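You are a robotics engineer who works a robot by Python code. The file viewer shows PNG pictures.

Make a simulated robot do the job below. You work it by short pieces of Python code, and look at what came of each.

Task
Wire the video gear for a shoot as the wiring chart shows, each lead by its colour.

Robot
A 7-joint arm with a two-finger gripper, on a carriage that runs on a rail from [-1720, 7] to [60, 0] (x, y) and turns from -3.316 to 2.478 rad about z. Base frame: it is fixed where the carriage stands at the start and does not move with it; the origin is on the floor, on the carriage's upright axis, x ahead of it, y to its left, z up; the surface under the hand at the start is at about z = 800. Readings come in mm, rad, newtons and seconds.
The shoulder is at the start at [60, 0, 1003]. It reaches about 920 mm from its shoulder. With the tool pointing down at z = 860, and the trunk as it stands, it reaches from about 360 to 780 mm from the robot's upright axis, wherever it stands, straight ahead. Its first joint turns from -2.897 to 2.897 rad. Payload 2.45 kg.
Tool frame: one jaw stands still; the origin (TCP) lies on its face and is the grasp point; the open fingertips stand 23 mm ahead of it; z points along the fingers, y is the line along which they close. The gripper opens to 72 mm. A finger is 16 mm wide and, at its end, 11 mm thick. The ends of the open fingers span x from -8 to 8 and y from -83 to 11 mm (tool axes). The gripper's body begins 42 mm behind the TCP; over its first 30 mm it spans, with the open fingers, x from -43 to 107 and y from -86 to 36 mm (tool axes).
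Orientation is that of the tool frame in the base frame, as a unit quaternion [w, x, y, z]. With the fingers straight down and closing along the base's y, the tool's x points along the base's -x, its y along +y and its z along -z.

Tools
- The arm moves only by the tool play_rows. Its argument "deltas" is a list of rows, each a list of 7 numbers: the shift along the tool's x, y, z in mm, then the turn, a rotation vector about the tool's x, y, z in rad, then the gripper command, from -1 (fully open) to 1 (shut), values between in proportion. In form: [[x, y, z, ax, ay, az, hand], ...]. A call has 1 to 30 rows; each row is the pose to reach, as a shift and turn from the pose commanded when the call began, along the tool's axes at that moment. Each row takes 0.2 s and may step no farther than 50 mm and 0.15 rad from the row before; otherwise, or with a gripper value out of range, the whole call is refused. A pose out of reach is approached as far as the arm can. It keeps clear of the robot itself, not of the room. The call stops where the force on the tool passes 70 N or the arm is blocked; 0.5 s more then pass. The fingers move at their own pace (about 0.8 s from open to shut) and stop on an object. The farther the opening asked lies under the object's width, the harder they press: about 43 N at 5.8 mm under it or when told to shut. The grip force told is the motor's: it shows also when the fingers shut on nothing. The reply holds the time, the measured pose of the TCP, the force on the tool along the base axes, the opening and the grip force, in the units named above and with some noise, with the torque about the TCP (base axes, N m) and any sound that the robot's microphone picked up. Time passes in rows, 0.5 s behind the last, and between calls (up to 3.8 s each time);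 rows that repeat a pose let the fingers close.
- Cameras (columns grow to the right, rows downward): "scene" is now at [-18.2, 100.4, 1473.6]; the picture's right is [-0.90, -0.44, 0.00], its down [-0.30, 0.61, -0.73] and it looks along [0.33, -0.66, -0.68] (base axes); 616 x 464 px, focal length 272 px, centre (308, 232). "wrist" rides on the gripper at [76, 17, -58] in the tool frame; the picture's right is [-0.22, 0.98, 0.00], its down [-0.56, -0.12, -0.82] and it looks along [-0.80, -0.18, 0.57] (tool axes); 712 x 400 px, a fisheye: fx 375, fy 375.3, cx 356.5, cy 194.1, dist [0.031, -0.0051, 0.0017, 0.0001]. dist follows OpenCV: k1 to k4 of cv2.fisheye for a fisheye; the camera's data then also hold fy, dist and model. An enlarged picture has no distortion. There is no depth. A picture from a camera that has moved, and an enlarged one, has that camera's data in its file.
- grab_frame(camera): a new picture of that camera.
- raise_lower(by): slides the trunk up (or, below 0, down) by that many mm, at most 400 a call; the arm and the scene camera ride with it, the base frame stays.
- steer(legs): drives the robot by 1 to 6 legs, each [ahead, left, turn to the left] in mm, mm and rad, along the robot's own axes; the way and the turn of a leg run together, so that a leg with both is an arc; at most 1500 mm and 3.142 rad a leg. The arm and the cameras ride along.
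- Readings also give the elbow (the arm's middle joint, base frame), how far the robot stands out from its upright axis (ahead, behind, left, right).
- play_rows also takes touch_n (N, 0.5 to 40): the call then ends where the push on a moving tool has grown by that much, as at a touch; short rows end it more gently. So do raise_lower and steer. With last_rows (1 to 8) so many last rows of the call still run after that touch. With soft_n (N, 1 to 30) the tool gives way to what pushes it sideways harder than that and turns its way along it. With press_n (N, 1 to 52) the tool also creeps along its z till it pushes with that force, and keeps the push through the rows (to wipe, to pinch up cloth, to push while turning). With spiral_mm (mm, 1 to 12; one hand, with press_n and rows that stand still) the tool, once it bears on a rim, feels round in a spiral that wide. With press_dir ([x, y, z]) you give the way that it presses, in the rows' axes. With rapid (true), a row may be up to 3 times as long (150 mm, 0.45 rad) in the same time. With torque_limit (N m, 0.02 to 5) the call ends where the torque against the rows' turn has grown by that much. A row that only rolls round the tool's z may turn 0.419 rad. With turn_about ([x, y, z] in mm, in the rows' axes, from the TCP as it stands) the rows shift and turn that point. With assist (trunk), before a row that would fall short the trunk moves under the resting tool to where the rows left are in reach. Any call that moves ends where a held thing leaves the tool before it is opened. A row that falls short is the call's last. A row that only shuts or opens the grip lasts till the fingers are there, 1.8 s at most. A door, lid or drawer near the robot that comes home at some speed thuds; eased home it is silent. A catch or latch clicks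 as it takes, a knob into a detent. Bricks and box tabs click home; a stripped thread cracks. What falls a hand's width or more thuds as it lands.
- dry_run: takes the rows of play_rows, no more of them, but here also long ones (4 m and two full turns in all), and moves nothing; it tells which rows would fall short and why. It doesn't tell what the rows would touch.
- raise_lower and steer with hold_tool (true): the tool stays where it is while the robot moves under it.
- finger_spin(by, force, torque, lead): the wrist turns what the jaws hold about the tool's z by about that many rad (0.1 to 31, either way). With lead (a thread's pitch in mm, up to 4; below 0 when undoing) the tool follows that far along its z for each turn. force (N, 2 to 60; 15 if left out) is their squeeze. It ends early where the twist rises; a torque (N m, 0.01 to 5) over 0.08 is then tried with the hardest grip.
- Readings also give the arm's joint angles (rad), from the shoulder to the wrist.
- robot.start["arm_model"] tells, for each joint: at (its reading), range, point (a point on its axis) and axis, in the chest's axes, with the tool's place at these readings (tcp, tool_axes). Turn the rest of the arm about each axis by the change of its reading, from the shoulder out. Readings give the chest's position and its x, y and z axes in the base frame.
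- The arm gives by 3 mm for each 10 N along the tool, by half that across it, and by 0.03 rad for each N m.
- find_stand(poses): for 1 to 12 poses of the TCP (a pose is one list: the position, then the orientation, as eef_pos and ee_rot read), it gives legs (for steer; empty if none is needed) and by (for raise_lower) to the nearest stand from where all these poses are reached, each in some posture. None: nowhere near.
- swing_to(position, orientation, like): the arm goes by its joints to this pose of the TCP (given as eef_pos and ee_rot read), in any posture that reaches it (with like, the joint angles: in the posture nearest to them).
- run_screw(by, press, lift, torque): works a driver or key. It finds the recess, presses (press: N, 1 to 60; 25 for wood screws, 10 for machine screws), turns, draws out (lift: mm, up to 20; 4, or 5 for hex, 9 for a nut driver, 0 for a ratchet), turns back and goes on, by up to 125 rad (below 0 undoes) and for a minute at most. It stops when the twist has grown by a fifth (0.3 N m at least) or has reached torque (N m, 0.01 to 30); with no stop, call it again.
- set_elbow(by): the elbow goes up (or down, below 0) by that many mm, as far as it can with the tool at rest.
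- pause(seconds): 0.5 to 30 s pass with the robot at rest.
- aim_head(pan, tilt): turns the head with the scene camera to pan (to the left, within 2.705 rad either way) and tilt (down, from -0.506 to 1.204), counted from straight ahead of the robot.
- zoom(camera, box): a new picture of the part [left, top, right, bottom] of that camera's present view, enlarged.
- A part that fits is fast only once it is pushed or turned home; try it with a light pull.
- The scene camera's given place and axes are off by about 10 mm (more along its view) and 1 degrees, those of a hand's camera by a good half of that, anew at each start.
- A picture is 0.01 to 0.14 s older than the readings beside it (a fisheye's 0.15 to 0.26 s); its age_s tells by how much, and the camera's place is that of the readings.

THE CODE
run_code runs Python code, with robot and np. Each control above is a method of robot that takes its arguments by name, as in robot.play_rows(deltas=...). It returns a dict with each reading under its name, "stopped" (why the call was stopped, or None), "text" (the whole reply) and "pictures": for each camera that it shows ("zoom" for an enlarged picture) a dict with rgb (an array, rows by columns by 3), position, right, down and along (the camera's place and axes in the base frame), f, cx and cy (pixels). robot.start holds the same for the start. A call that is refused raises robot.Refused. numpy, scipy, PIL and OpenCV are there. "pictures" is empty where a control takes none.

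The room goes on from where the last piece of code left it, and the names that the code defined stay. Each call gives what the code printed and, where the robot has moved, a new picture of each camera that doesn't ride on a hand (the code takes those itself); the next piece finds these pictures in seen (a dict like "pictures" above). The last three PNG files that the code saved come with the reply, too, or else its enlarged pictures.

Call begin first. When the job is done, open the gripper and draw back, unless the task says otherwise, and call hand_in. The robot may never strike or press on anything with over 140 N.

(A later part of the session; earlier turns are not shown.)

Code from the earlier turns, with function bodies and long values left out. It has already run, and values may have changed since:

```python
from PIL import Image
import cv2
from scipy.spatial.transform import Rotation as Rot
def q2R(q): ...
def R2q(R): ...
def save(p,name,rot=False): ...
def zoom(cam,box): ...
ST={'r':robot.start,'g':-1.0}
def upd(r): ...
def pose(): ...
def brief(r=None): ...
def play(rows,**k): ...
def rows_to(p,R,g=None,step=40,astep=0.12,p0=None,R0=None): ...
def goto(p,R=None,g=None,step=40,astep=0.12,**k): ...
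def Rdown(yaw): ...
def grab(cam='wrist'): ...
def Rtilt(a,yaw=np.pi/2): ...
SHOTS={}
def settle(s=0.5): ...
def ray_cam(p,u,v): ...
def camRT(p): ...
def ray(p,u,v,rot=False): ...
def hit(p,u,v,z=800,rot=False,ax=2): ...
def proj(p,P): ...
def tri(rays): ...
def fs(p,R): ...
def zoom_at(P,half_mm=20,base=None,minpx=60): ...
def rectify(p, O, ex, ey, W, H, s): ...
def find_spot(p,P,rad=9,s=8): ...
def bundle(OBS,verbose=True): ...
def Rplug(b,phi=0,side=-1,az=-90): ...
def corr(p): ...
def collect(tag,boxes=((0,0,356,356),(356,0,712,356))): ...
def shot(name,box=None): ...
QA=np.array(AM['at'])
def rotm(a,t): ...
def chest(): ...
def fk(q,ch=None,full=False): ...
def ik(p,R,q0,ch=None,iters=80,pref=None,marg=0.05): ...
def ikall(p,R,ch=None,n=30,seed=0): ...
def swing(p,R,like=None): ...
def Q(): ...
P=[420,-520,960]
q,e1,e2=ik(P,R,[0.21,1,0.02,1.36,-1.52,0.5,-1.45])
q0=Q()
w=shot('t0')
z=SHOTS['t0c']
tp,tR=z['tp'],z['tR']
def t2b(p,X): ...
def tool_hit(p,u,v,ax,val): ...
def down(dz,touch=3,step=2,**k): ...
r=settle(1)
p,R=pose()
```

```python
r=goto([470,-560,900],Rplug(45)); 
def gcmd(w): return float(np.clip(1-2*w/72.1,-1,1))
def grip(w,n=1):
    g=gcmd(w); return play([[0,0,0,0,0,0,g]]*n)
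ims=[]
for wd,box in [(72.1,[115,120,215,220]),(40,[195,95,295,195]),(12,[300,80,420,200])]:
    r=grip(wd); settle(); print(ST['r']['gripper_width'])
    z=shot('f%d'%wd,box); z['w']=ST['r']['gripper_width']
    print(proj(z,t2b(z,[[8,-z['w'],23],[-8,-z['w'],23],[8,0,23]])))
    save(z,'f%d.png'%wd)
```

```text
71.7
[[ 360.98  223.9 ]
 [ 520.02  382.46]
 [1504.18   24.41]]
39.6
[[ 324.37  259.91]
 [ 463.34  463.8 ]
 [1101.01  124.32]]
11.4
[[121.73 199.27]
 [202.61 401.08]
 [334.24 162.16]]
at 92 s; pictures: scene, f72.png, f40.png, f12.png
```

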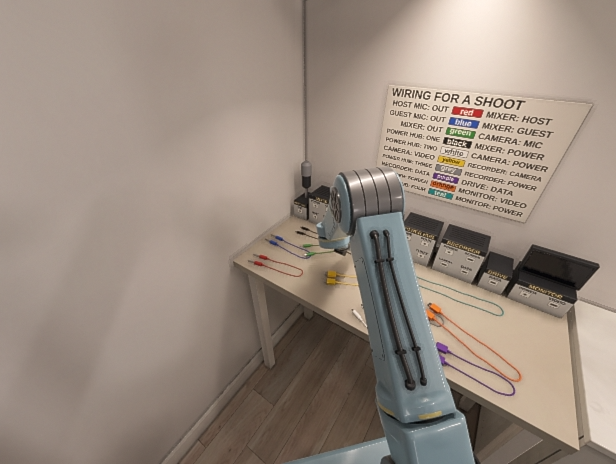

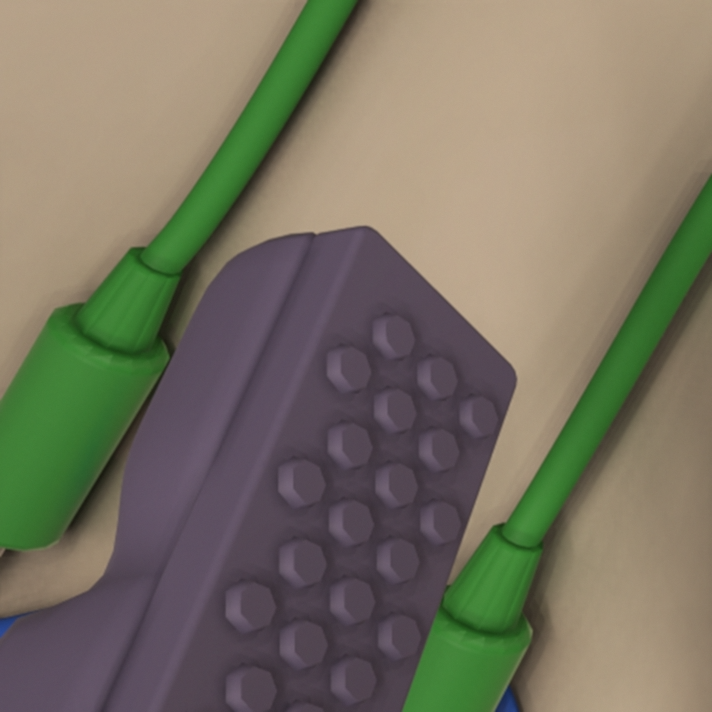

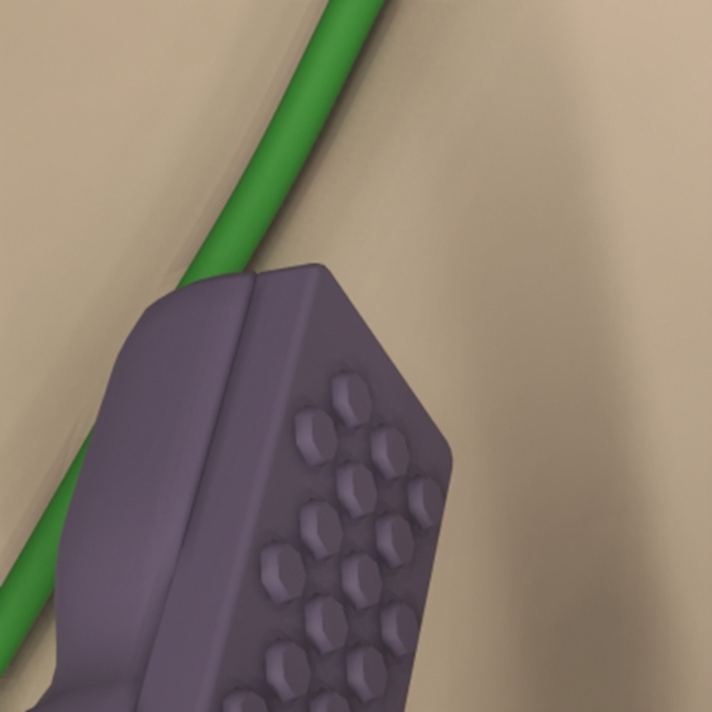

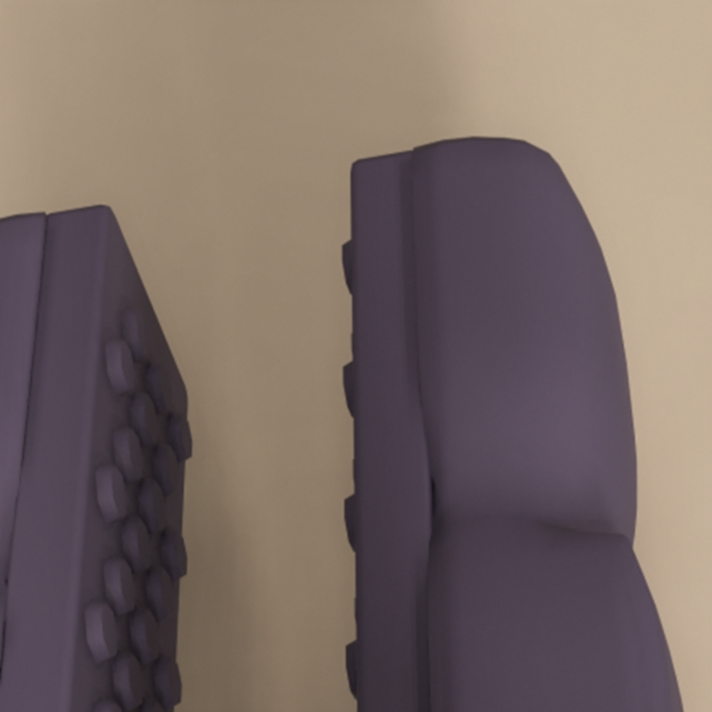

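```python
from PIL import ImageDraw
def gmask(wd):
    m=Image.new('L',(712,400),255); d=ImageDraw.Draw(m)
    d.polygon([(40,400),(58,305),(480,292),(510,310),(520,400)],fill=0)
    d.polygon([(352,95),(412,95),(435,310),(352,310)],fill=0)
    f=SHOTS['t0']; pts=proj(f,t2b(f,[[x,-wd+y,z] for x in(-10,10) for y in (2,-16) for z in (26,-10,-45)]))
    h=cv2.convexHull(pts.astype(np.float32))[:,0]; d.polygon([tuple(p) for p in h.tolist()],fill=0)
    return np.array(m)
def ortho(ps,x0,x1,y0,y1,s=1.0,z=803,grid=50,wd=None):
    # picture as seen from the robot: +x to the left, wall (-y) at the top
    xs=x1-(np.arange(int((x1-x0)*s))+.5)/s; ys=y0+(np.arange(int((y1-y0)*s))+.5)/s
    X,Y=np.meshgrid(xs,ys); P=np.stack([X,Y,np.full_like(X,z)],-1).reshape(-1,3)
    out=np.zeros(X.shape+(3,),np.uint8); best=np.zeros(X.shape)
    for p in ps:
        c,R=camRT(p); Xc=(P-c)@R; uv=proj(p,P); h,w=p['rgb'].shape[:2]
        ok=(Xc[:,2]>10)&(uv[:,0]>=0)&(uv[:,0]<=w-1)&(uv[:,1]>=0)&(uv[:,1]<=h-1)
        if 'tp' in p and wd is not False:
            f=dict(p); f.update({k:SHOTS['t0'][k] for k in('f','fy','cx','cy','dist','model')}); fu=proj(f,P)
            m=gmask(p.get('w',72) if wd is None else wd); ok&=m[np.clip(fu[:,1],0,399).astype(int),np.clip(fu[:,0],0,711).astype(int)]>0
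        dist=np.linalg.norm(P-c,axis=1); sc=(ok*(c[2]-z)/dist**2*np.sqrt(p['f'])).reshape(X.shape)
        uv=np.clip(uv,-1e4,1e4).reshape(X.shape+(2,)).astype(np.float32); im=cv2.remap(p['rgb'],uv[...,0],uv[...,1],cv2.INTER_LINEAR)
        mm=sc>best; out[mm]=im[mm]; best[mm]=sc[mm]
    im=Image.fromarray(out); d=ImageDraw.Draw(im,'RGBA')
    if grid:
        for x in np.arange(np.ceil(x0/grid)*grid,x1,grid):
            u=(x1-x)*s; d.line([(u,0),(u,im.size[1])],fill=(0,0,0,45)); d.text((u+2,1),'%d'%x,fill=(0,0,255,255))
        for y in np.arange(np.ceil(y0/grid)*grid,y1,grid):
            v=(y-y0)*s; d.line([(0,v),(im.size[0],v)],fill=(0,0,0,45)); d.text((1,v+1),'%d'%y,fill=(0,0,255,255))
    return np.array(im)
def shot(name,box=None):
    r=robot.grab_frame(camera='wrist') if box is None else robot.zoom(camera='wrist',box=[int(b) for b in box])
    p=corr(dict(r['pictures']['wrist' if box is None else 'zoom']))
    p['tp'],p['tR']=pose(); p['w']=ST['r']['gripper_width']; SHOTS[name]=p
    return p
def halves(tag):
    return [shot(tag+'L',[0,0,400,400]),shot(tag+'R',[312,0,712,400])]
MAP=[]
for P,R in [([640,-540,1040],Rplug(38)),([700,-480,1040],Rplug(38,10)),([420,-540,1040],Rplug(38))]:
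    r=goto(P,R,g=-1); settle(); print(Q()); MAP+=halves('m')
save(ortho(MAP,150,860,-760,-330,1.5),'a.png')
```

```text
[-0.18  0.85  0.01  1.12 -1.32  1.03 -1.84]
[-0.3   0.87  0.01  1.07 -1.31  1.03 -1.66]
[-0.03  0.47 -0.13  1.87 -1.6   0.58 -1.31]
at 98 s; pictures: scene, a.png
```

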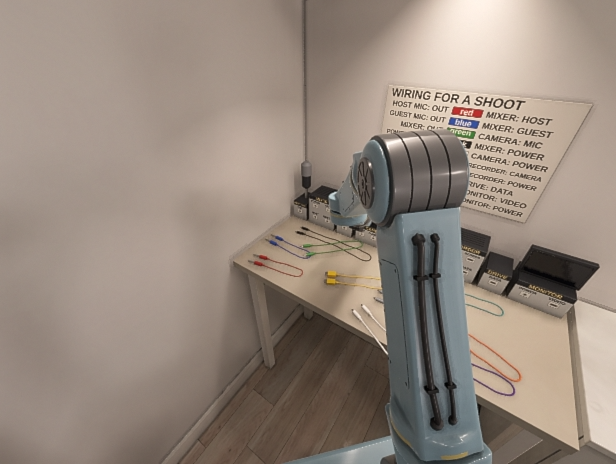

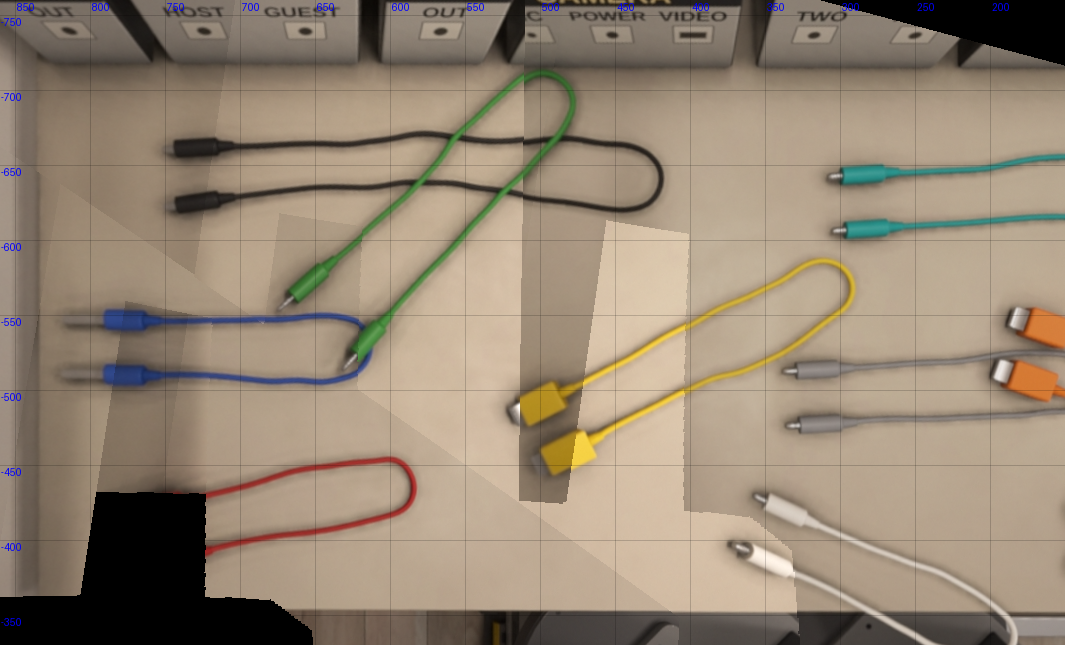

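```python
def dry(p,R,n=1):
    p0,R0=pose(); d=R0.T@(np.array(p,float)-p0); rv=Rot.from_matrix(R0.T@R).as_rotvec()
    return robot.dry_run(deltas=[[float(x) for x in list(d*i/n)+list(rv*i/n)+[ST['g']]] for i in range(1,n+1)])['text']
best=0
for q4 in np.linspace(0.035,0.5,40):
    q=QA.copy(); q[3]=q4; pts=fk(q,full=True)[2]; d=np.linalg.norm(pts[5]-pts[1])
    if d>best: best=d; bq=q4
print('max',best,bq)
c,Rc=chest(); S=c+Rc@np.array([60,0,0]); print(S)
R=Rplug(47,72)
u=np.array([np.cos(-0.74),np.sin(-0.74),0])
for L in [715,722,726,729,731,733,735,740]:
    W=S+u*L; T=W+181.6*R[:,2]
    print(L,T,T+R@np.array([-4,-7,19]),dry(T,R,10)[:230])
```

```text
max 734.0397651130851 0.21384615384615382
[ 100.61  -41.73 1002.3 ]
715 [ 754.93 -647.7   961.26] [ 772.9  -657.73  962.78] every row is in reach
722 [ 760.1  -652.42  961.26] [ 778.07 -662.45  962.78] every row is in reach
726 [ 763.05 -655.12  961.26] [ 781.03 -665.15  962.78] every row is in reach
729 [ 765.27 -657.14  961.26] [ 783.24 -667.17  962.78] every row is in reach
731 [ 766.75 -658.49  961.26] [ 784.72 -668.52  962.78] every row is in reach
733 [ 768.22 -659.84  961.26] [ 786.2  -669.87  962.78] every row is in reach
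735 [ 769.7  -661.19  961.26] [ 787.67 -671.22  962.78] every row is in reach
740 [ 773.39 -664.56  961.26] [ 791.37 -674.59  962.78] would fall short: row 10 (row 10: the arm is stretched; short by 7.0 mm and 0.017 rad; no clear posture reaches the last pose from here; with assist the robot looks for a place from which the rows are in reach)
at 98 s; pictures: scene
```

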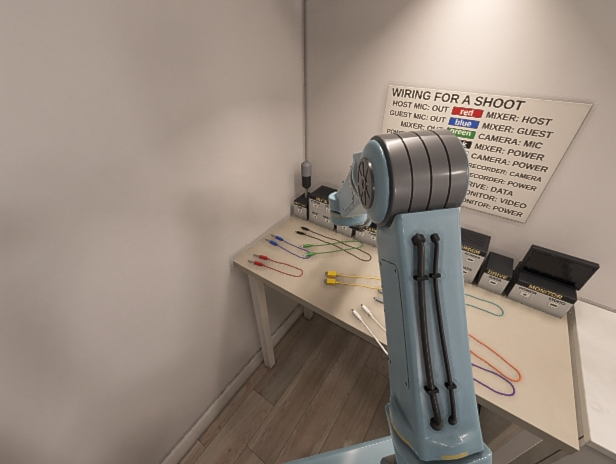

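```python
def heading():
    Rc=chest()[1]; return float(np.arctan2(Rc[1,0],Rc[0,0]))
def drive(x=None,h=None,hold=False):
    k=dict(hold_tool=True) if hold else {}
    if h is not None and abs(h-heading())>0.01:
        r=upd(robot.steer(legs=[[0,0,float(h-heading())]],**k))
        if r['stopped']: print('STOP',r['stopped'])
    if x is not None:
        hh=heading()+0.004; dx=float(x-chest()[0][0])
        r=upd(robot.steer(legs=[[dx*float(np.cos(hh)),-dx*float(np.sin(hh)),0]],**k))
        if r['stopped']: print('STOP',r['stopped'])
    print('carriage',chest()[0],heading())
drive(h=-0.15,hold=True)
drive(x=-230); brief()
settle(); MAP2=halves('m')
r=goto([-20,-560,1040],Rplug(38)); settle(); print(Q()); MAP2+=halves('m')
r=upd(robot.aim_head(pan=-1.1,tilt=0.75))
save(ortho(MAP2,-450,400,-760,-300,1.4),'a.png')
```

```text
carriage [  57.7    0.1 1002.4] -0.15867106184670737
carriage [-231.2    1.1 1002.8] -0.16363614260423687
t 106.0 pos [123.3, -541.8, 1039.1] q [-0.31, -0.632, 0.641, -0.308] F [0.0, -0.8, 0.1] M [0.02, -0.02, 0.0] w 72.0 0.1 stop None
[ 0.82  0.4  -0.29  2.01 -2.21  0.24 -0.75]
at 110 s; pictures: scene, a.png
```

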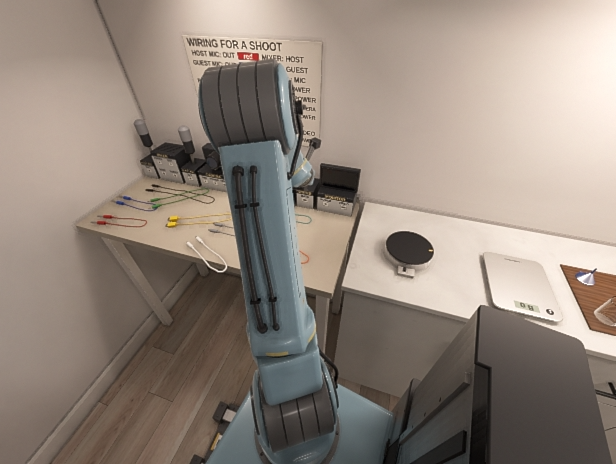

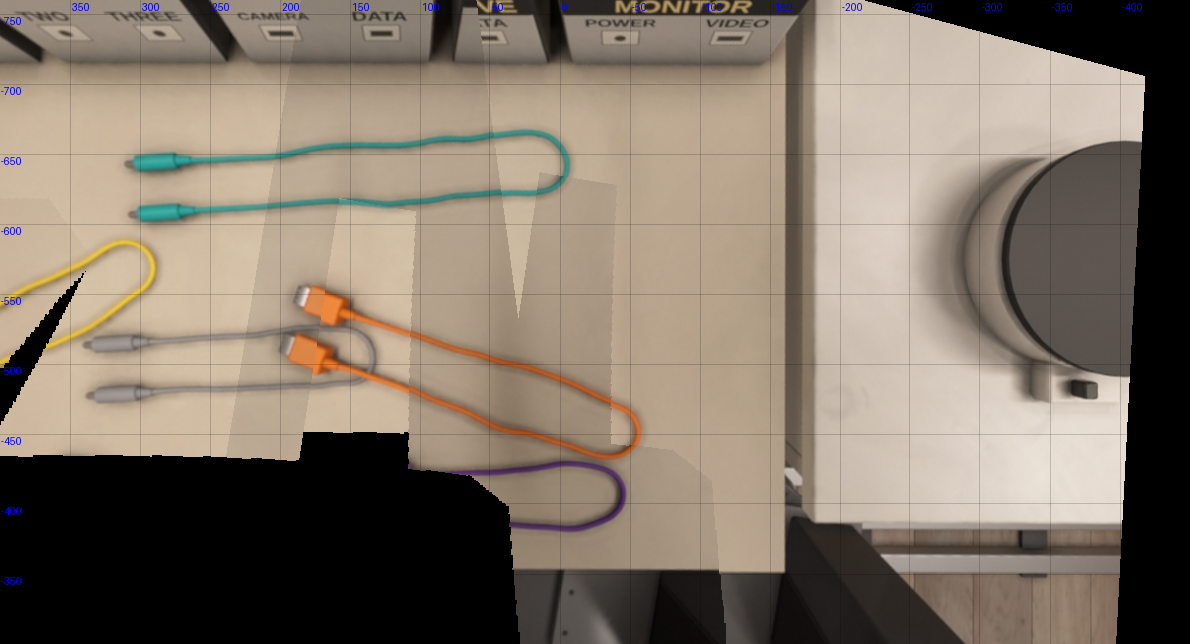

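```python
def hold(n=2,**k): return play([[0,0,0,0,0,0,ST['g']]]*n,**k)
def perr(p,R):
    p0,R0=pose(); return np.array(p)-p0, Rot.from_matrix(R@R0.T).as_rotvec()
def fine(p,R,tol=0.35,atol=0.004,n=4,step=40,verbose=False,**k):
    for i in range(n):
        rows=rows_to(p,R,step=step)[:28]; r=play(rows+[rows[-1]]*2,**k)
        e,a=perr(p,R)
        if verbose: print('  err',e,a*1000,r['stopped'])
        if r['stopped']: print('STOP',r['stopped']); break
        if np.linalg.norm(e)<tol and np.linalg.norm(a)<atol: break
    return r
def plan_to(p,R,seed=None,show=True):
    q0=Q(); q,e1,e2=ik(p,R,q0 if seed is None else seed)
    path=[fk(q0+(q-q0)*s) for s in np.linspace(0,1,7)]
    if show:
        print('q0',q0,'q',q,round(e1,2),round(e2,3))
        for pp,RR in path: print('   ',pp,RR[:,2],RR[:,0])
    return q
def zoom_at(P,half_mm=20,minpx=59,name='z'):
    base=dict(SHOTS['t0']); tp,tR=pose(); b0=SHOTS['t0']
    Pl=b0['tp']+b0['tR']@(tR.T@(np.array(P,float)-tp))
    uv=proj(base,Pl)[0]; dist=np.linalg.norm(Pl-base['position']); h=min(200,max(minpx,half_mm*375/dist))
    box=[uv[0]-h,uv[1]-h,uv[0]+h,uv[1]+h]
    dx=max(0,-box[0])-max(0,box[2]-712); dy=max(0,-box[1])-max(0,box[3]-400)
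    box=[int(round(b)) for b in [box[0]+dx,box[1]+dy,box[2]+dx,box[3]+dy]]
    return shot(name,[max(0,box[0]),max(0,box[1]),min(712,box[2]),min(400,box[3])])
def unit(az): return np.array([np.cos(np.radians(az)),np.sin(np.radians(az)),0])
def tcp_for(G,R,r,gx=-4.0,gz=19.0):
    return np.array(G,float)-R@np.array([gx,-r,gz])
drive(x=-130)
R=Rplug(45,0,-1,3); P=tcp_for([284,-644,806],R,6)+np.array([0,0,70])
q=plan_to(P,R,[0.9,1.0,0,1.2,-1.7,-0.7,-1.7])
```

```text
carriage [-129.6    0.1 1003. ] -0.1612029518988238
q0 [ 0.82  0.4  -0.29  2.01 -2.21  0.24 -0.75] q [ 1.08  1.12 -0.02  0.97 -1.87 -1.22 -1.45] 0.0 0.0
    [  82.26 -561.72 1039.92] [ 0.   -0.79 -0.62] [-0.   -0.62  0.79]
    [ 132.07 -595.14 1013.74] [ 0.15 -0.7  -0.69] [ 0.2  -0.67  0.72]
    [ 177.75 -619.77  986.37] [ 0.3  -0.59 -0.75] [ 0.39 -0.64  0.66]
    [ 216.86 -636.26  959.63] [ 0.44 -0.45 -0.78] [ 0.56 -0.54  0.63]
    [ 247.1  -645.84  934.85] [ 0.55 -0.29 -0.78] [ 0.68 -0.38  0.63]
    [ 266.52 -650.08  912.54] [ 0.65 -0.13 -0.75] [ 0.73 -0.18  0.66]
    [ 273.72 -650.55  892.26] [ 0.71  0.04 -0.71] [0.71 0.04 0.71]
at 111 s; pictures: scene
```

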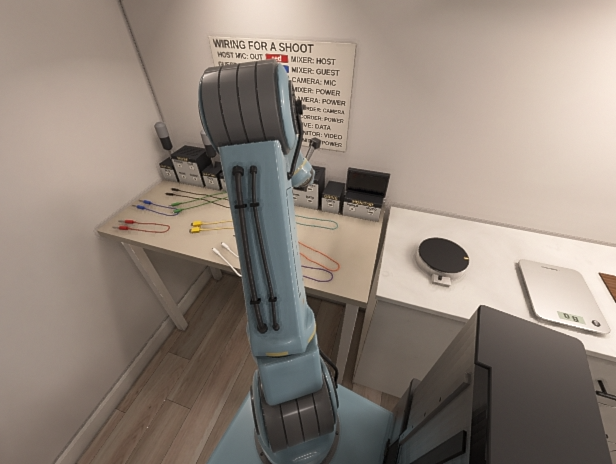

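```python
grip(22)
r=swing(P,R,q); print(Q()); r=fine(P,R,verbose=True); settle()
z=zoom_at([284,-644,806],35); save(z,'a.png')
save(ortho([z],250,320,-675,-600,10,z=806,grid=10,wd=False),'b.png')
```

```text
[ 1.08  1.11 -0.01  0.97 -1.88 -1.22 -1.45]
  err [-0.68  0.15 -1.24] [2.81 0.57 3.76] None
  err [ 0.62 -1.05  3.56] [-7.73 -3.41 -7.18] None
  err [ 1.22 -0.25 -0.04] [2.74 3.18 3.73] None
  err [-2.08  0.45 -0.84] [0.96 0.52 2.99] None
at 119 s; pictures: scene, a.png, b.png
```

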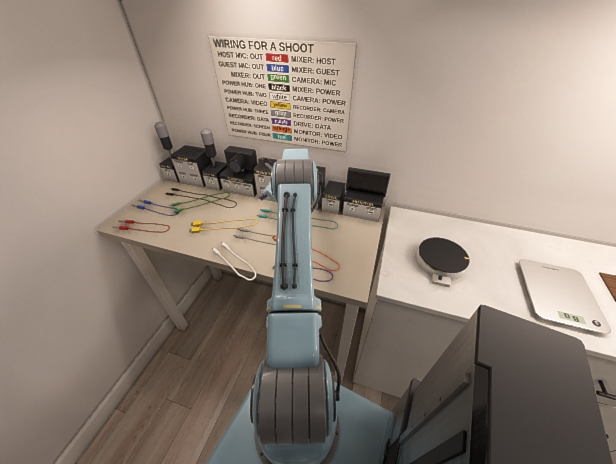

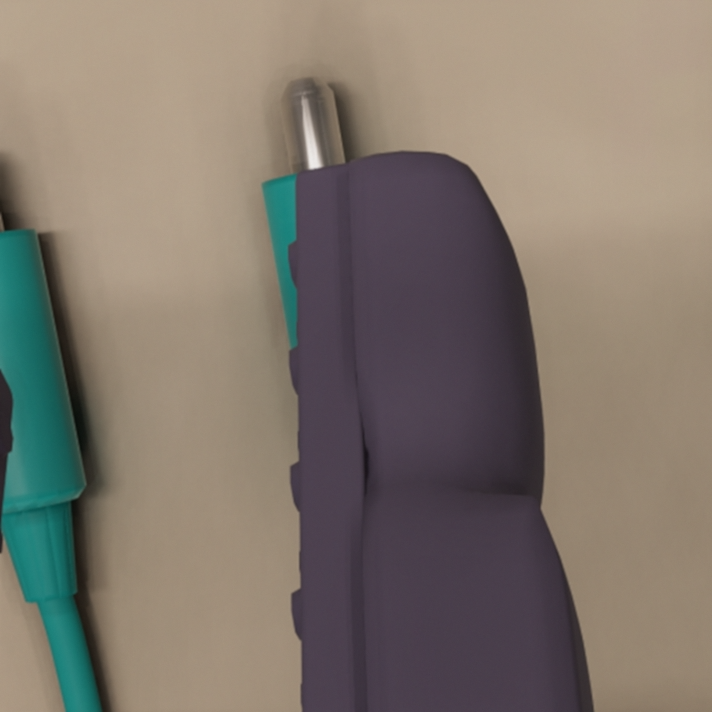

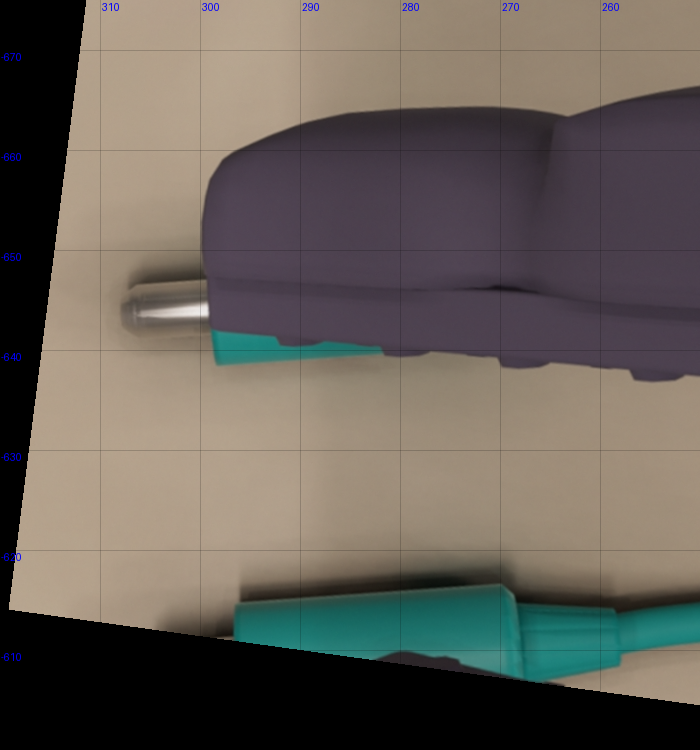

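```python
P1=P+np.array([-32,0,0])
r=swing(P1,R,Q())
for i in range(5):
    e,a=perr(P1,R); print(i,-e,-a*1000,Q()); settle(0.7)
print('holds')
for i in range(3):
    hold(3); e,a=perr(P1,R); print(i,-e,-a*1000,Q())
cmd=P1.copy()
for d in [[0,1,0],[0,1,0],[0,1,0],[0,-1,0],[0,-1,0],[0,-1,0],[1,0,0],[1,0,0],[-1,0,0],[-1,0,0],[0,0,1],[0,0,1],[0,0,-1],[0,0,-1]]:
    cmd+=d; dd=R.T@np.array(d,float); play([list(dd)+[0,0,0,ST['g']]]*3); e,a=perr(cmd,R); print(d,'moved',pose()[0]-P1,'err',-e,-a*1000)
```

```text
0 [1.38 0.15 0.74] [-1.66 -3.15 -1.12] [ 1.13  1.08 -0.01  1.04 -1.86 -1.23 -1.51]
1 [1.18 0.15 0.54] [-1.66 -3.15 -1.12] [ 1.13  1.09 -0.01  1.04 -1.86 -1.23 -1.51]
2 [1.18 0.15 0.54] [-1.66 -3.15 -1.12] [ 1.13  1.09 -0.01  1.04 -1.86 -1.23 -1.51]
3 [1.18 0.15 0.54] [-1.66 -3.15 -1.12] [ 1.13  1.09 -0.01  1.04 -1.86 -1.23 -1.51]
4 [1.18 0.15 0.54] [-1.66 -3.15 -1.12] [ 1.13  1.09 -0.01  1.04 -1.86 -1.23 -1.51]
holds
0 [1.18 0.15 0.54] [-1.66 -3.15 -1.12] [ 1.13  1.09 -0.01  1.04 -1.86 -1.23 -1.51]
1 [1.18 0.15 0.54] [-1.66 -3.15 -1.12] [ 1.13  1.09 -0.01  1.04 -1.86 -1.23 -1.51]
2 [1.18 0.15 0.54] [-1.66 -3.15 -1.12] [ 1.13  1.09 -0.01  1.04 -1.86 -1.23 -1.51]
[0, 1, 0] moved [-0.02  1.95 -0.46] err [-0.02  0.95 -0.46] [-1.66 -3.15 -1.12]
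[0, 1, 0] moved [ 0.38  0.95 -0.46] err [ 0.38 -1.05 -0.46] [-1.66 -3.15 -1.12]
[0, 1, 0] moved [-0.02  3.85 -0.46] err [-0.02  0.85 -0.46] [-1.66 -3.15 -1.12]
[0, -1, 0] moved [ 0.38  2.15 -0.66] err [ 0.38  0.15 -0.66] [-1.66 -3.15 -1.12]
[0, -1, 0] moved [1.08 0.75 0.54] err [ 1.08 -0.25  0.54] [-1.66 -3.15 -1.12]
[0, -1, 0] moved [ 0.38  0.05 -0.46] err [ 0.38  0.05 -0.46] [-1.66 -3.15 -1.12]
[1, 0, 0] moved [ 2.58 -0.05 -0.36] err [ 1.58 -0.05 -0.36] [-1.66 -3.15 -1.12]
[1, 0, 0] moved [ 2.58 -0.05 -0.26] err [ 0.58 -0.05 -0.26] [-1.66 -3.15 -1.12]
[-1, 0, 0] moved [ 0.88 -0.15  0.14] err [-0.12 -0.15  0.14] [-1.66 -3.15 -1.12]
[-1, 0, 0] moved [ 0.08 -0.05  0.34] err [ 0.08 -0.05  0.34] [-1.66 -3.15 -1.12]
[0, 0, 1] moved [-0.22  0.65  0.74] err [-0.22  0.65 -0.26] [-1.66 -3.15 -1.12]
[0, 0, 1] moved [ 1.38 -0.05  2.04] err [ 1.38 -0.05  0.04] [-1.66 -3.15 -1.12]
[0, 0, -1] moved [ 1.28 -0.05  1.94] err [ 1.28 -0.05  0.94] [-1.66 -3.15 -1.12]
[0, 0, -1] moved [-0.62  1.85  0.34] err [-0.62  1.85  0.34] [-1.66 -3.15 -1.12]
at 135 s; pictures: scene
```

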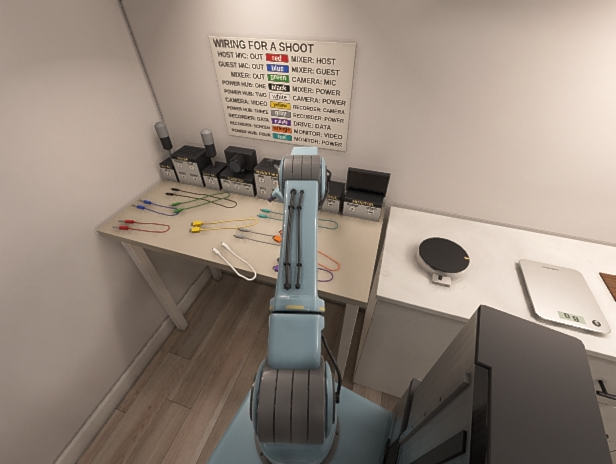

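```python
def camrot():
    p=grab(); R_=np.stack([p['right'],p['down'],p['along']],1); return R_
Rc0=camrot()
np.set_printoptions(precision=3)
for d,n in [([0,1,0],1),([0,1,0],1),([0,-2,0],4),([-8,0,0],8),([8,0,0],8),([-8,0,0],16),([8,0,0],16),([0,0,8],16),([0,0,-8],16),([0,0.3,0],1),([0,0.3,0],1),([0,0.3,0],1),([0,-0.9,0],1)]:
    cmd+=d; dd=R.T@np.array(d,float); rows=[list(dd*i/n)+[0,0,0,ST['g']] for i in range(1,n+1)]; play(rows); e1=pose()[0]-cmd; settle(1); e,a=perr(cmd,R); print(d,n,'err',e1,-e,Rot.from_matrix(camrot()@Rc0.T).as_rotvec()*1000,Q())
np.set_printoptions(precision=2)
```

```text
[0, 1, 0] 1 err [ 0.178  0.647 -0.763] [ 0.078  0.547 -0.563] [ 1.059  1.351 -0.607] [ 1.126  1.08  -0.016  1.047 -1.861 -1.223 -1.522]
[0, 1, 0] 1 err [-0.322  1.347  1.337] [-0.422  1.247  1.237] [0.367 1.622 2.476] [ 1.124  1.079 -0.016  1.052 -1.861 -1.222 -1.522]
[0, -2, 0] 4 err [-1.522  0.347  0.337] [-1.422  0.347  0.437] [1.86  2.093 0.498] [ 1.126  1.084 -0.016  1.04  -1.861 -1.229 -1.517]
[-8, 0, 0] 8 err [0.278 0.147 1.437] [ 0.378 -0.053  1.437] [0.97  0.524 0.1  ] [ 1.136  1.077 -0.017  1.052 -1.859 -1.234 -1.527]
[8, 0, 0] 8 err [ 1.278  0.347 -0.263] [ 1.378  0.347 -0.263] [ 0.945  0.608 -0.306] [ 1.124  1.082 -0.017  1.04  -1.859 -1.229 -1.517]
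[-8, 0, 0] 16 err [ 0.378  0.147 -0.563] [ 0.478  0.147 -0.463] [ 1.802  0.867 -0.619] [ 1.134  1.079 -0.019  1.051 -1.855 -1.234 -1.527]
[8, 0, 0] 16 err [-0.222  0.347 -0.163] [-0.322  0.247 -0.163] [0.514 2.113 0.879] [ 1.124  1.086 -0.021  1.037 -1.857 -1.23  -1.515]
[0, 0, 8] 16 err [0.678 0.447 0.037] [0.678 0.347 0.037] [ 0.058  0.827 -0.057] [ 1.122  1.075 -0.023  1.031 -1.859 -1.243 -1.497]
[0, 0, -8] 16 err [ 1.178  0.347 -0.563] [ 1.178  0.347 -0.463] [ 0.012  0.874 -0.606] [ 1.122  1.087 -0.023  1.033 -1.854 -1.234 -1.513]
[0, 0.3, 0] 1 err [-1.122  0.947  0.837] [-1.022  0.647  0.437] [ 0.012  0.826 -0.614] [ 1.122  1.086 -0.023  1.037 -1.854 -1.232 -1.517]
[0, 0.3, 0] 1 err [-1.022  0.347  0.437] [-1.022  0.347  0.437] [-0.037  0.826 -0.606] [ 1.122  1.086 -0.023  1.037 -1.854 -1.232 -1.517]
[0, 0.3, 0] 1 err [-1.022  0.047  0.437] [-1.022  0.047  0.437] [-0.037  0.826 -0.606] [ 1.122  1.086 -0.023  1.037 -1.854 -1.232 -1.517]
[0, -0.9, 0] 1 err [-1.022  0.947  0.437] [-1.022  0.947  0.437] [-0.037  0.826 -0.606] [ 1.122  1.086 -0.023  1.037 -1.854 -1.232 -1.517]
at 169 s; pictures: scene
```

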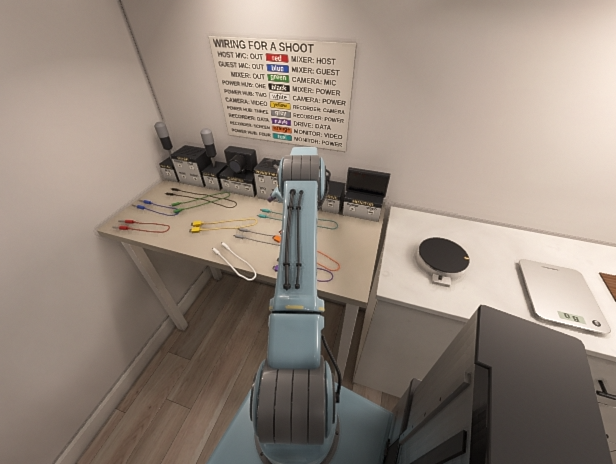

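```python
CMD={'p':cmd.copy(),'R':R.copy()}
def sync():
    CMD['p'],CMD['R']=pose()
def play(rows,**k):
    rows=[[float(x) for x in r] for r in rows]
    r=upd(robot.play_rows(deltas=rows,**k)); ST['g']=rows[-1][6]
    special=any(x in k for x in('press_n','soft_n','turn_about','last_rows','assist'))
    if r['stopped'] or special or 'short' in r['text']: sync()
    else:
        p=CMD['p']+CMD['R']@np.array(rows[-1][:3]); R=CMD['R']@Rot.from_rotvec(rows[-1][3:6]).as_matrix()
        pm,Rm=pose(); moved=np.linalg.norm(rows[-1][:3])>0.9 and np.linalg.norm(r['ft_force'])<4
        a=0.2 if moved else 0.0
        if np.linalg.norm(pm-p)>8 and np.linalg.norm(r['ft_force'])<8: a=1.0; print('resync',pm-p)
        CMD['p']=p+a*(pm-p); CMD['R']=Rot.from_rotvec(a*Rot.from_matrix(Rm@R.T).as_rotvec()).as_matrix()@R
    return r
def rows_to(p,R,g=None,step=40,astep=0.12,p0=None,R0=None):
    if p0 is None: p0,R0=CMD['p'],CMD['R']
    g=ST['g'] if g is None else g
    d=R0.T@(np.array(p,float)-p0); rv=Rot.from_matrix(R0.T@R).as_rotvec()
    n=int(max(1,np.ceil(np.linalg.norm(d)/step),np.ceil(np.linalg.norm(rv)/astep)))
    return [list(d*i/n)+list(rv*i/n)+[g] for i in range(1,n+1)]
def goto(p,R=None,g=None,step=30,astep=0.1,**k):
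    if R is None: R=CMD['R']
    for it in range(8):
        rows=rows_to(p,R,g,step,astep)
        r=play(rows[:30],**k)
        if r['stopped'] or len(rows)<=30: break
    if r['stopped']: print('STOP',r['stopped'])
    return r
def rel(d,**k): return goto(CMD['p']+np.array(d,float),**k)
def swing(p,R,like=None):
    k={} if like is None else dict(like=[float(x) for x in like])
    r=upd(robot.swing_to(position=[float(x) for x in p],orientation=R2q(R),**k))
    if r['stopped']: print('STOP',r['stopped']); sync()
    else: CMD['p']=np.array(p,float); CMD['R']=R.copy()
    return r
_drive=drive
def drive(x=None,h=None,hold=False):
    _drive(x,h,hold); settle(); sync()
def plugview(p,C,az,z,L=80,W=40,s=10,mark=None):
    # top view on plane z; plug direction az points UP in the picture; ticks every 5 mm from centre C
    a=unit(az); rgt=np.array([a[1],-a[0],0]); O=np.array([C[0],C[1],z],float)
    im=rectify(p,O,rgt,-a,W,L,s); I=Image.fromarray(im); d=ImageDraw.Draw(I,'RGBA'); h,w=im.shape[:2]
    for t in range(-int(L/2)//5*5,int(L/2)+1,5):
        v=(h-1)/2-t*s; d.line([(0,v),(w if t%10==0 else 12,v)],fill=(0,0,255,70)); 
        if t%10==0: d.text((1,v-10),str(t),fill=(0,0,255,255))
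    for t in range(-int(W/2)//5*5,int(W/2)+1,5):
        u=(w-1)/2+t*s; d.line([(u,0),(u,h if t%10==0 else 12)],fill=(255,0,0,110) if t==0 else (0,0,255,70))
        if t%10==0: d.text((u+2,1),str(t),fill=(0,0,255,255))
    return np.array(I)
r=rel([-8,0,0]); settle()
z=zoom_at([284,-644,806],35); save(z,'a.png')
save(plugview(z,[284,-644],3,805.5),'b.png')
```

```text
at 170 s; pictures: scene, a.png, b.png
```

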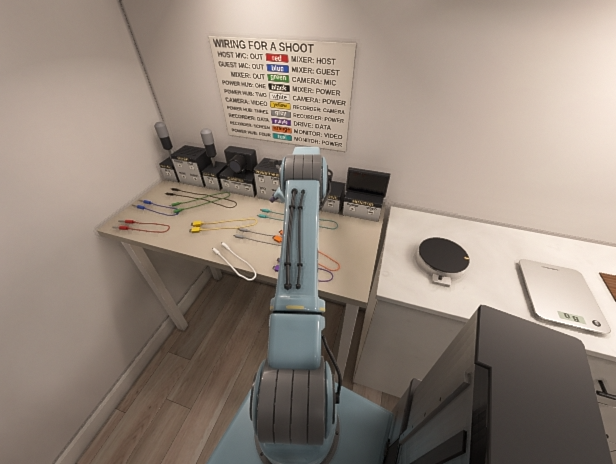

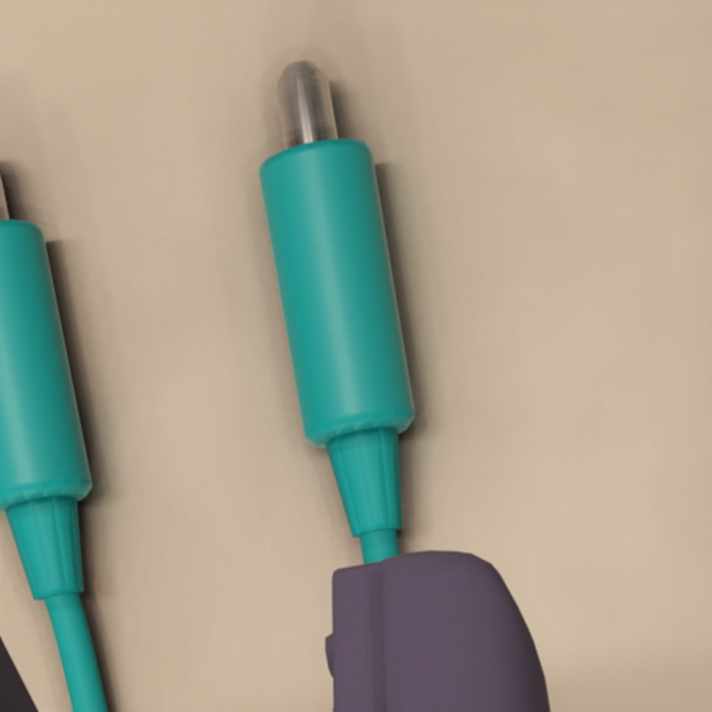

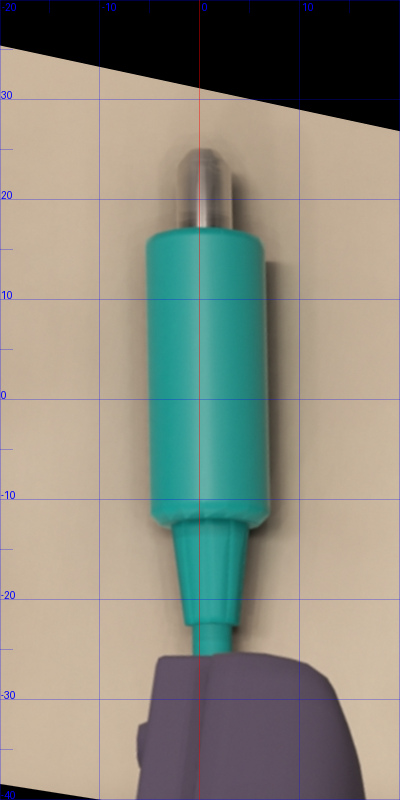

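```python
def down(dz,touch=3,step=2,**k):
    rows=rows_to(CMD['p']+np.array([0,0,-dz]),CMD['R'],step=step)
    return play(rows[:30],touch_n=touch,**k)
def corner():
    p,R=pose(); return p+R@np.array([-8,0,23])
def descend(G,az,r,b=45,clear=1.8,w=None,z0=800.0):
    # G: xy of grip point on plug axis. Lower fingertip corner goes to the table right under it.
    R=Rplug(b,0,-1,az); bb=np.radians(b); h=5.0
    off=(h/np.tan(bb)*-1+h*np.tan(bb))/2   # chord centre ahead of the lower corner
    Cn=np.array([G[0],G[1],z0])-unit(az)*off+R[:,1]*(r+clear)
    T=Cn-R@np.array([-8,0,23])
    grip(w or 2*r+clear+5.5)
    goto([T[0],T[1],max(CMD['p'][2],T[2]+25)],R)
    goto(T+[0,0,22],R,step=20); goto(T+[0,0,15],R,step=4)
    e=pose()[0]-(T+[0,0,15]); print('err at 15 up',e)
    r_=down(18,3,1.2); print(r_['stopped'],'corner',corner(),'aim',Cn,'F',r_['ft_force'])
    return R
G=np.array([284,-644,0])+unit(3)*-1.5+unit(-87)*0.8
R=descend(G,4,5.9,w=19)
settle(); z=zoom_at([284,-644,806],30); save(z,'a.png')
```

```text
err at 15 up [-1.   -0.6  -1.82]
stopped in row 16: the force on the tool changed by as much as was asked; the commanded pose now lies on the row's line, as far along as the tool got corner [ 283.41 -652.38  798.59] aim [ 283.08 -652.56  800.  ] F [0.1, 0.2, 0.2]
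at 178 s; pictures: scene, a.png
```

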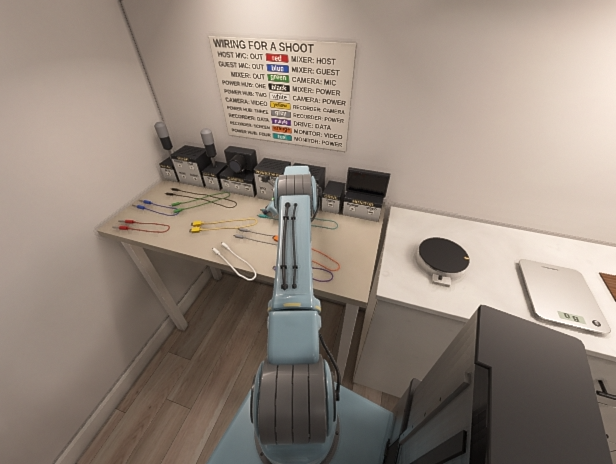

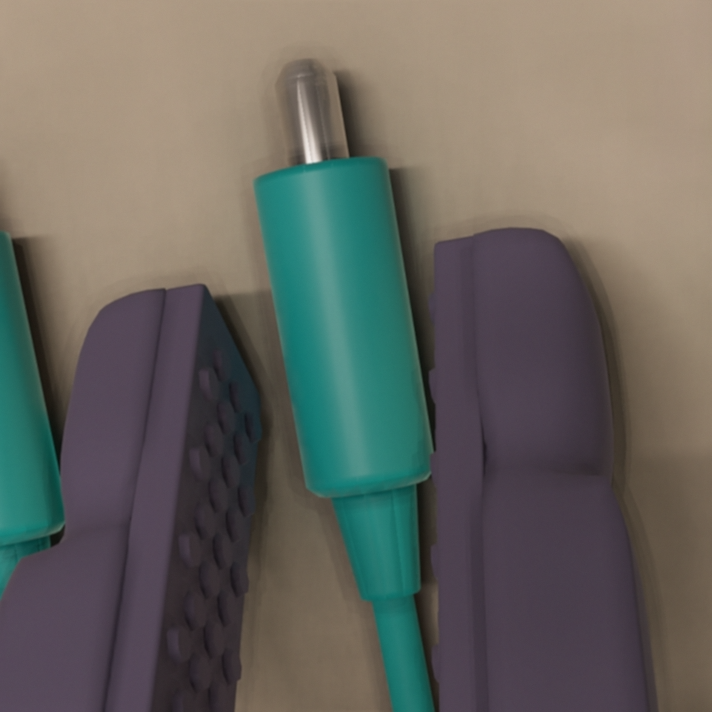

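```python
def close():
    r=play([[0,0,0,0,0,0,1.0]]); r=hold(2); brief(r); return r
close(); T0=pose()
za=zoom_at([284,-644,806],30,name='za')
r=rel([0,0,15],step=4); r=rel([0,0,30],step=10); settle(); brief()
def Gnow(r=6): 
    p,R=pose(); return p+R@np.array([-4,-r,19])
z=zoom_at(Gnow(),30); save(np.hstack([za['rgb'],z['rgb']]),'a.png')
save(grab(),'b.png')
print('plug axis in tool at grasp', T0[1].T@(np.array([G[0],G[1],805.6])-T0[0]))
```

```text
t 179.2 pos [271.4, -652.8, 821.7] q [-0.013, 0.923, 0.031, 0.382] F [-0.5, -0.2, 0.0] M [-0.01, 0.04, 0.0] w 9.8 42.9 stop None
t 182.1 pos [272.2, -653.2, 867.1] q [-0.012, 0.923, 0.031, 0.383] F [0.2, 0.2, -0.2] M [-0.02, -0.01, -0.01] w 9.8 42.7 stop None
plug axis in tool at grasp [-3.14 -7.15 19.63]
at 182 s; pictures: scene, a.png, b.png
```

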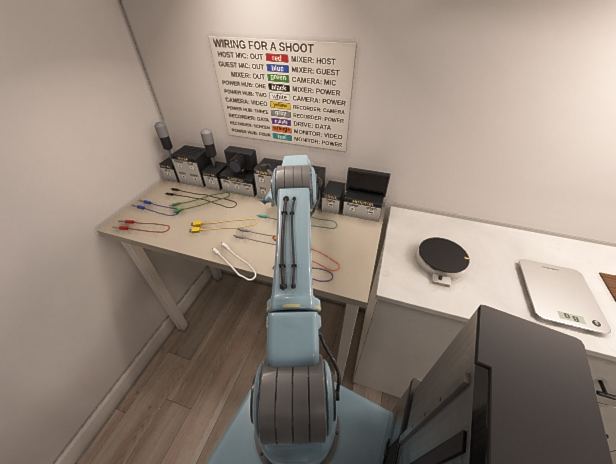

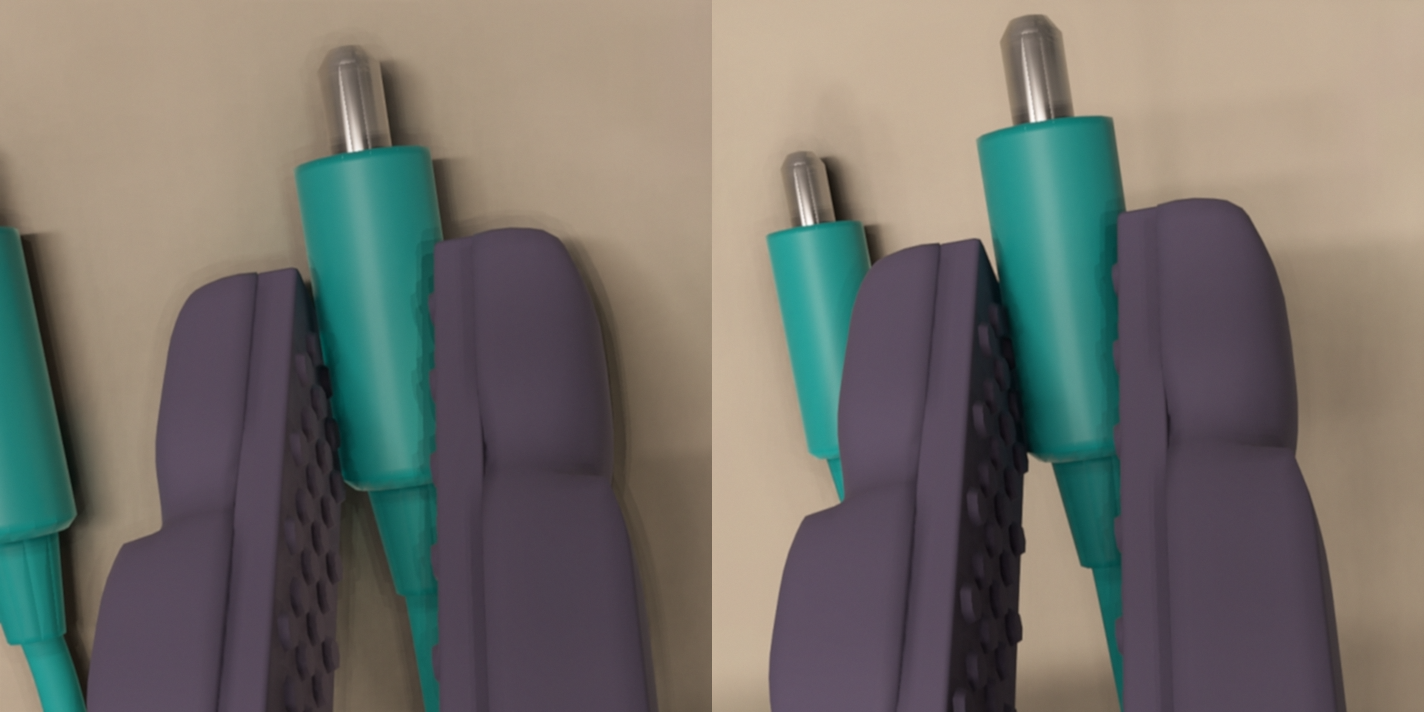

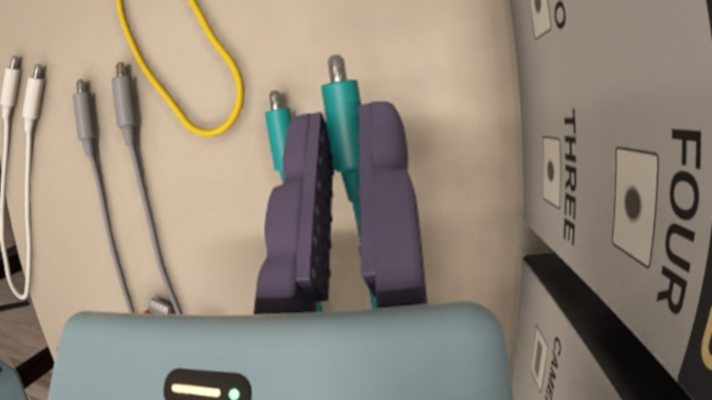

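```python
HBOX=[285,35,405,155]
def gridim(im,s,step=5):
    I=Image.fromarray(im); d=ImageDraw.Draw(I,'RGBA'); h,w=im.shape[:2]; L=h/s; W=w/s
    for t in range(-int(L/2)//step*step,int(L/2)+1,step):
        v=(h-1)/2-t*s; d.line([(0,v),(w if t%10==0 else 12,v)],fill=(0,0,255,70))
        if t%10==0: d.text((1,v-10),str(t),fill=(0,0,255,255))
    for t in range(-int(W/2)//step*step,int(W/2)+1,step):
        u=(w-1)/2+t*s; d.line([(u,0),(u,h if t%10==0 else 12)],fill=(255,0,0,110) if t==0 else (0,0,255,70))
        if t%10==0: d.text((u+2,1),str(t),fill=(0,0,255,255))
    return np.array(I)
def toolcam(p):
    q=dict(p); c,R=camRT(p); q['position']=CAMT[0]; q['right'],q['down'],q['along']=CAMT[1].T; return q
# mean camera pose in the tool frame (removes the rounding of ee_rot)
L_=[(p['tR'].T@(p['position']-p['tp']),p['tR'].T@camRT(p)[1]) for k,p in SHOTS.items() if 'raw' in p]
CAMT=(np.mean([l[0] for l in L_],0),Rot.from_matrix([l[1] for l in L_]).mean().as_matrix()); print(CAMT,len(L_),np.std([l[0] for l in L_],0))
def tool_from_cam(p):
    c,R=camRT(p); tR=R@CAMT[1].T; return c-tR@CAMT[0],tR
def held_view(p,Gt,d,L=60,W=30,s=14,c=10):
    return gridim(rectify(toolcam(p),np.array(Gt)+c*np.array(d),[0,1,0],-np.array(d),W,L,s),s)
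Gt=np.array([-3.14,-4.9,19.63]); dt=T0[1].T@unit(4); dt[1]=0; print(dt)
z=shot('h',HBOX)
save(np.hstack([held_view(za,Gt,dt),held_view(z,Gt,dt)]),'a.png')
```

```text
(array([ 82.47,  15.91, -62.6 ]), array([[-0.22, -0.56, -0.8 ],
       [ 0.98, -0.13, -0.17],
       [-0.01, -0.82,  0.57]])) 11 [1.02 0.46 0.48]
[0.71 0.   0.71]
at 182 s; pictures: a.png
```

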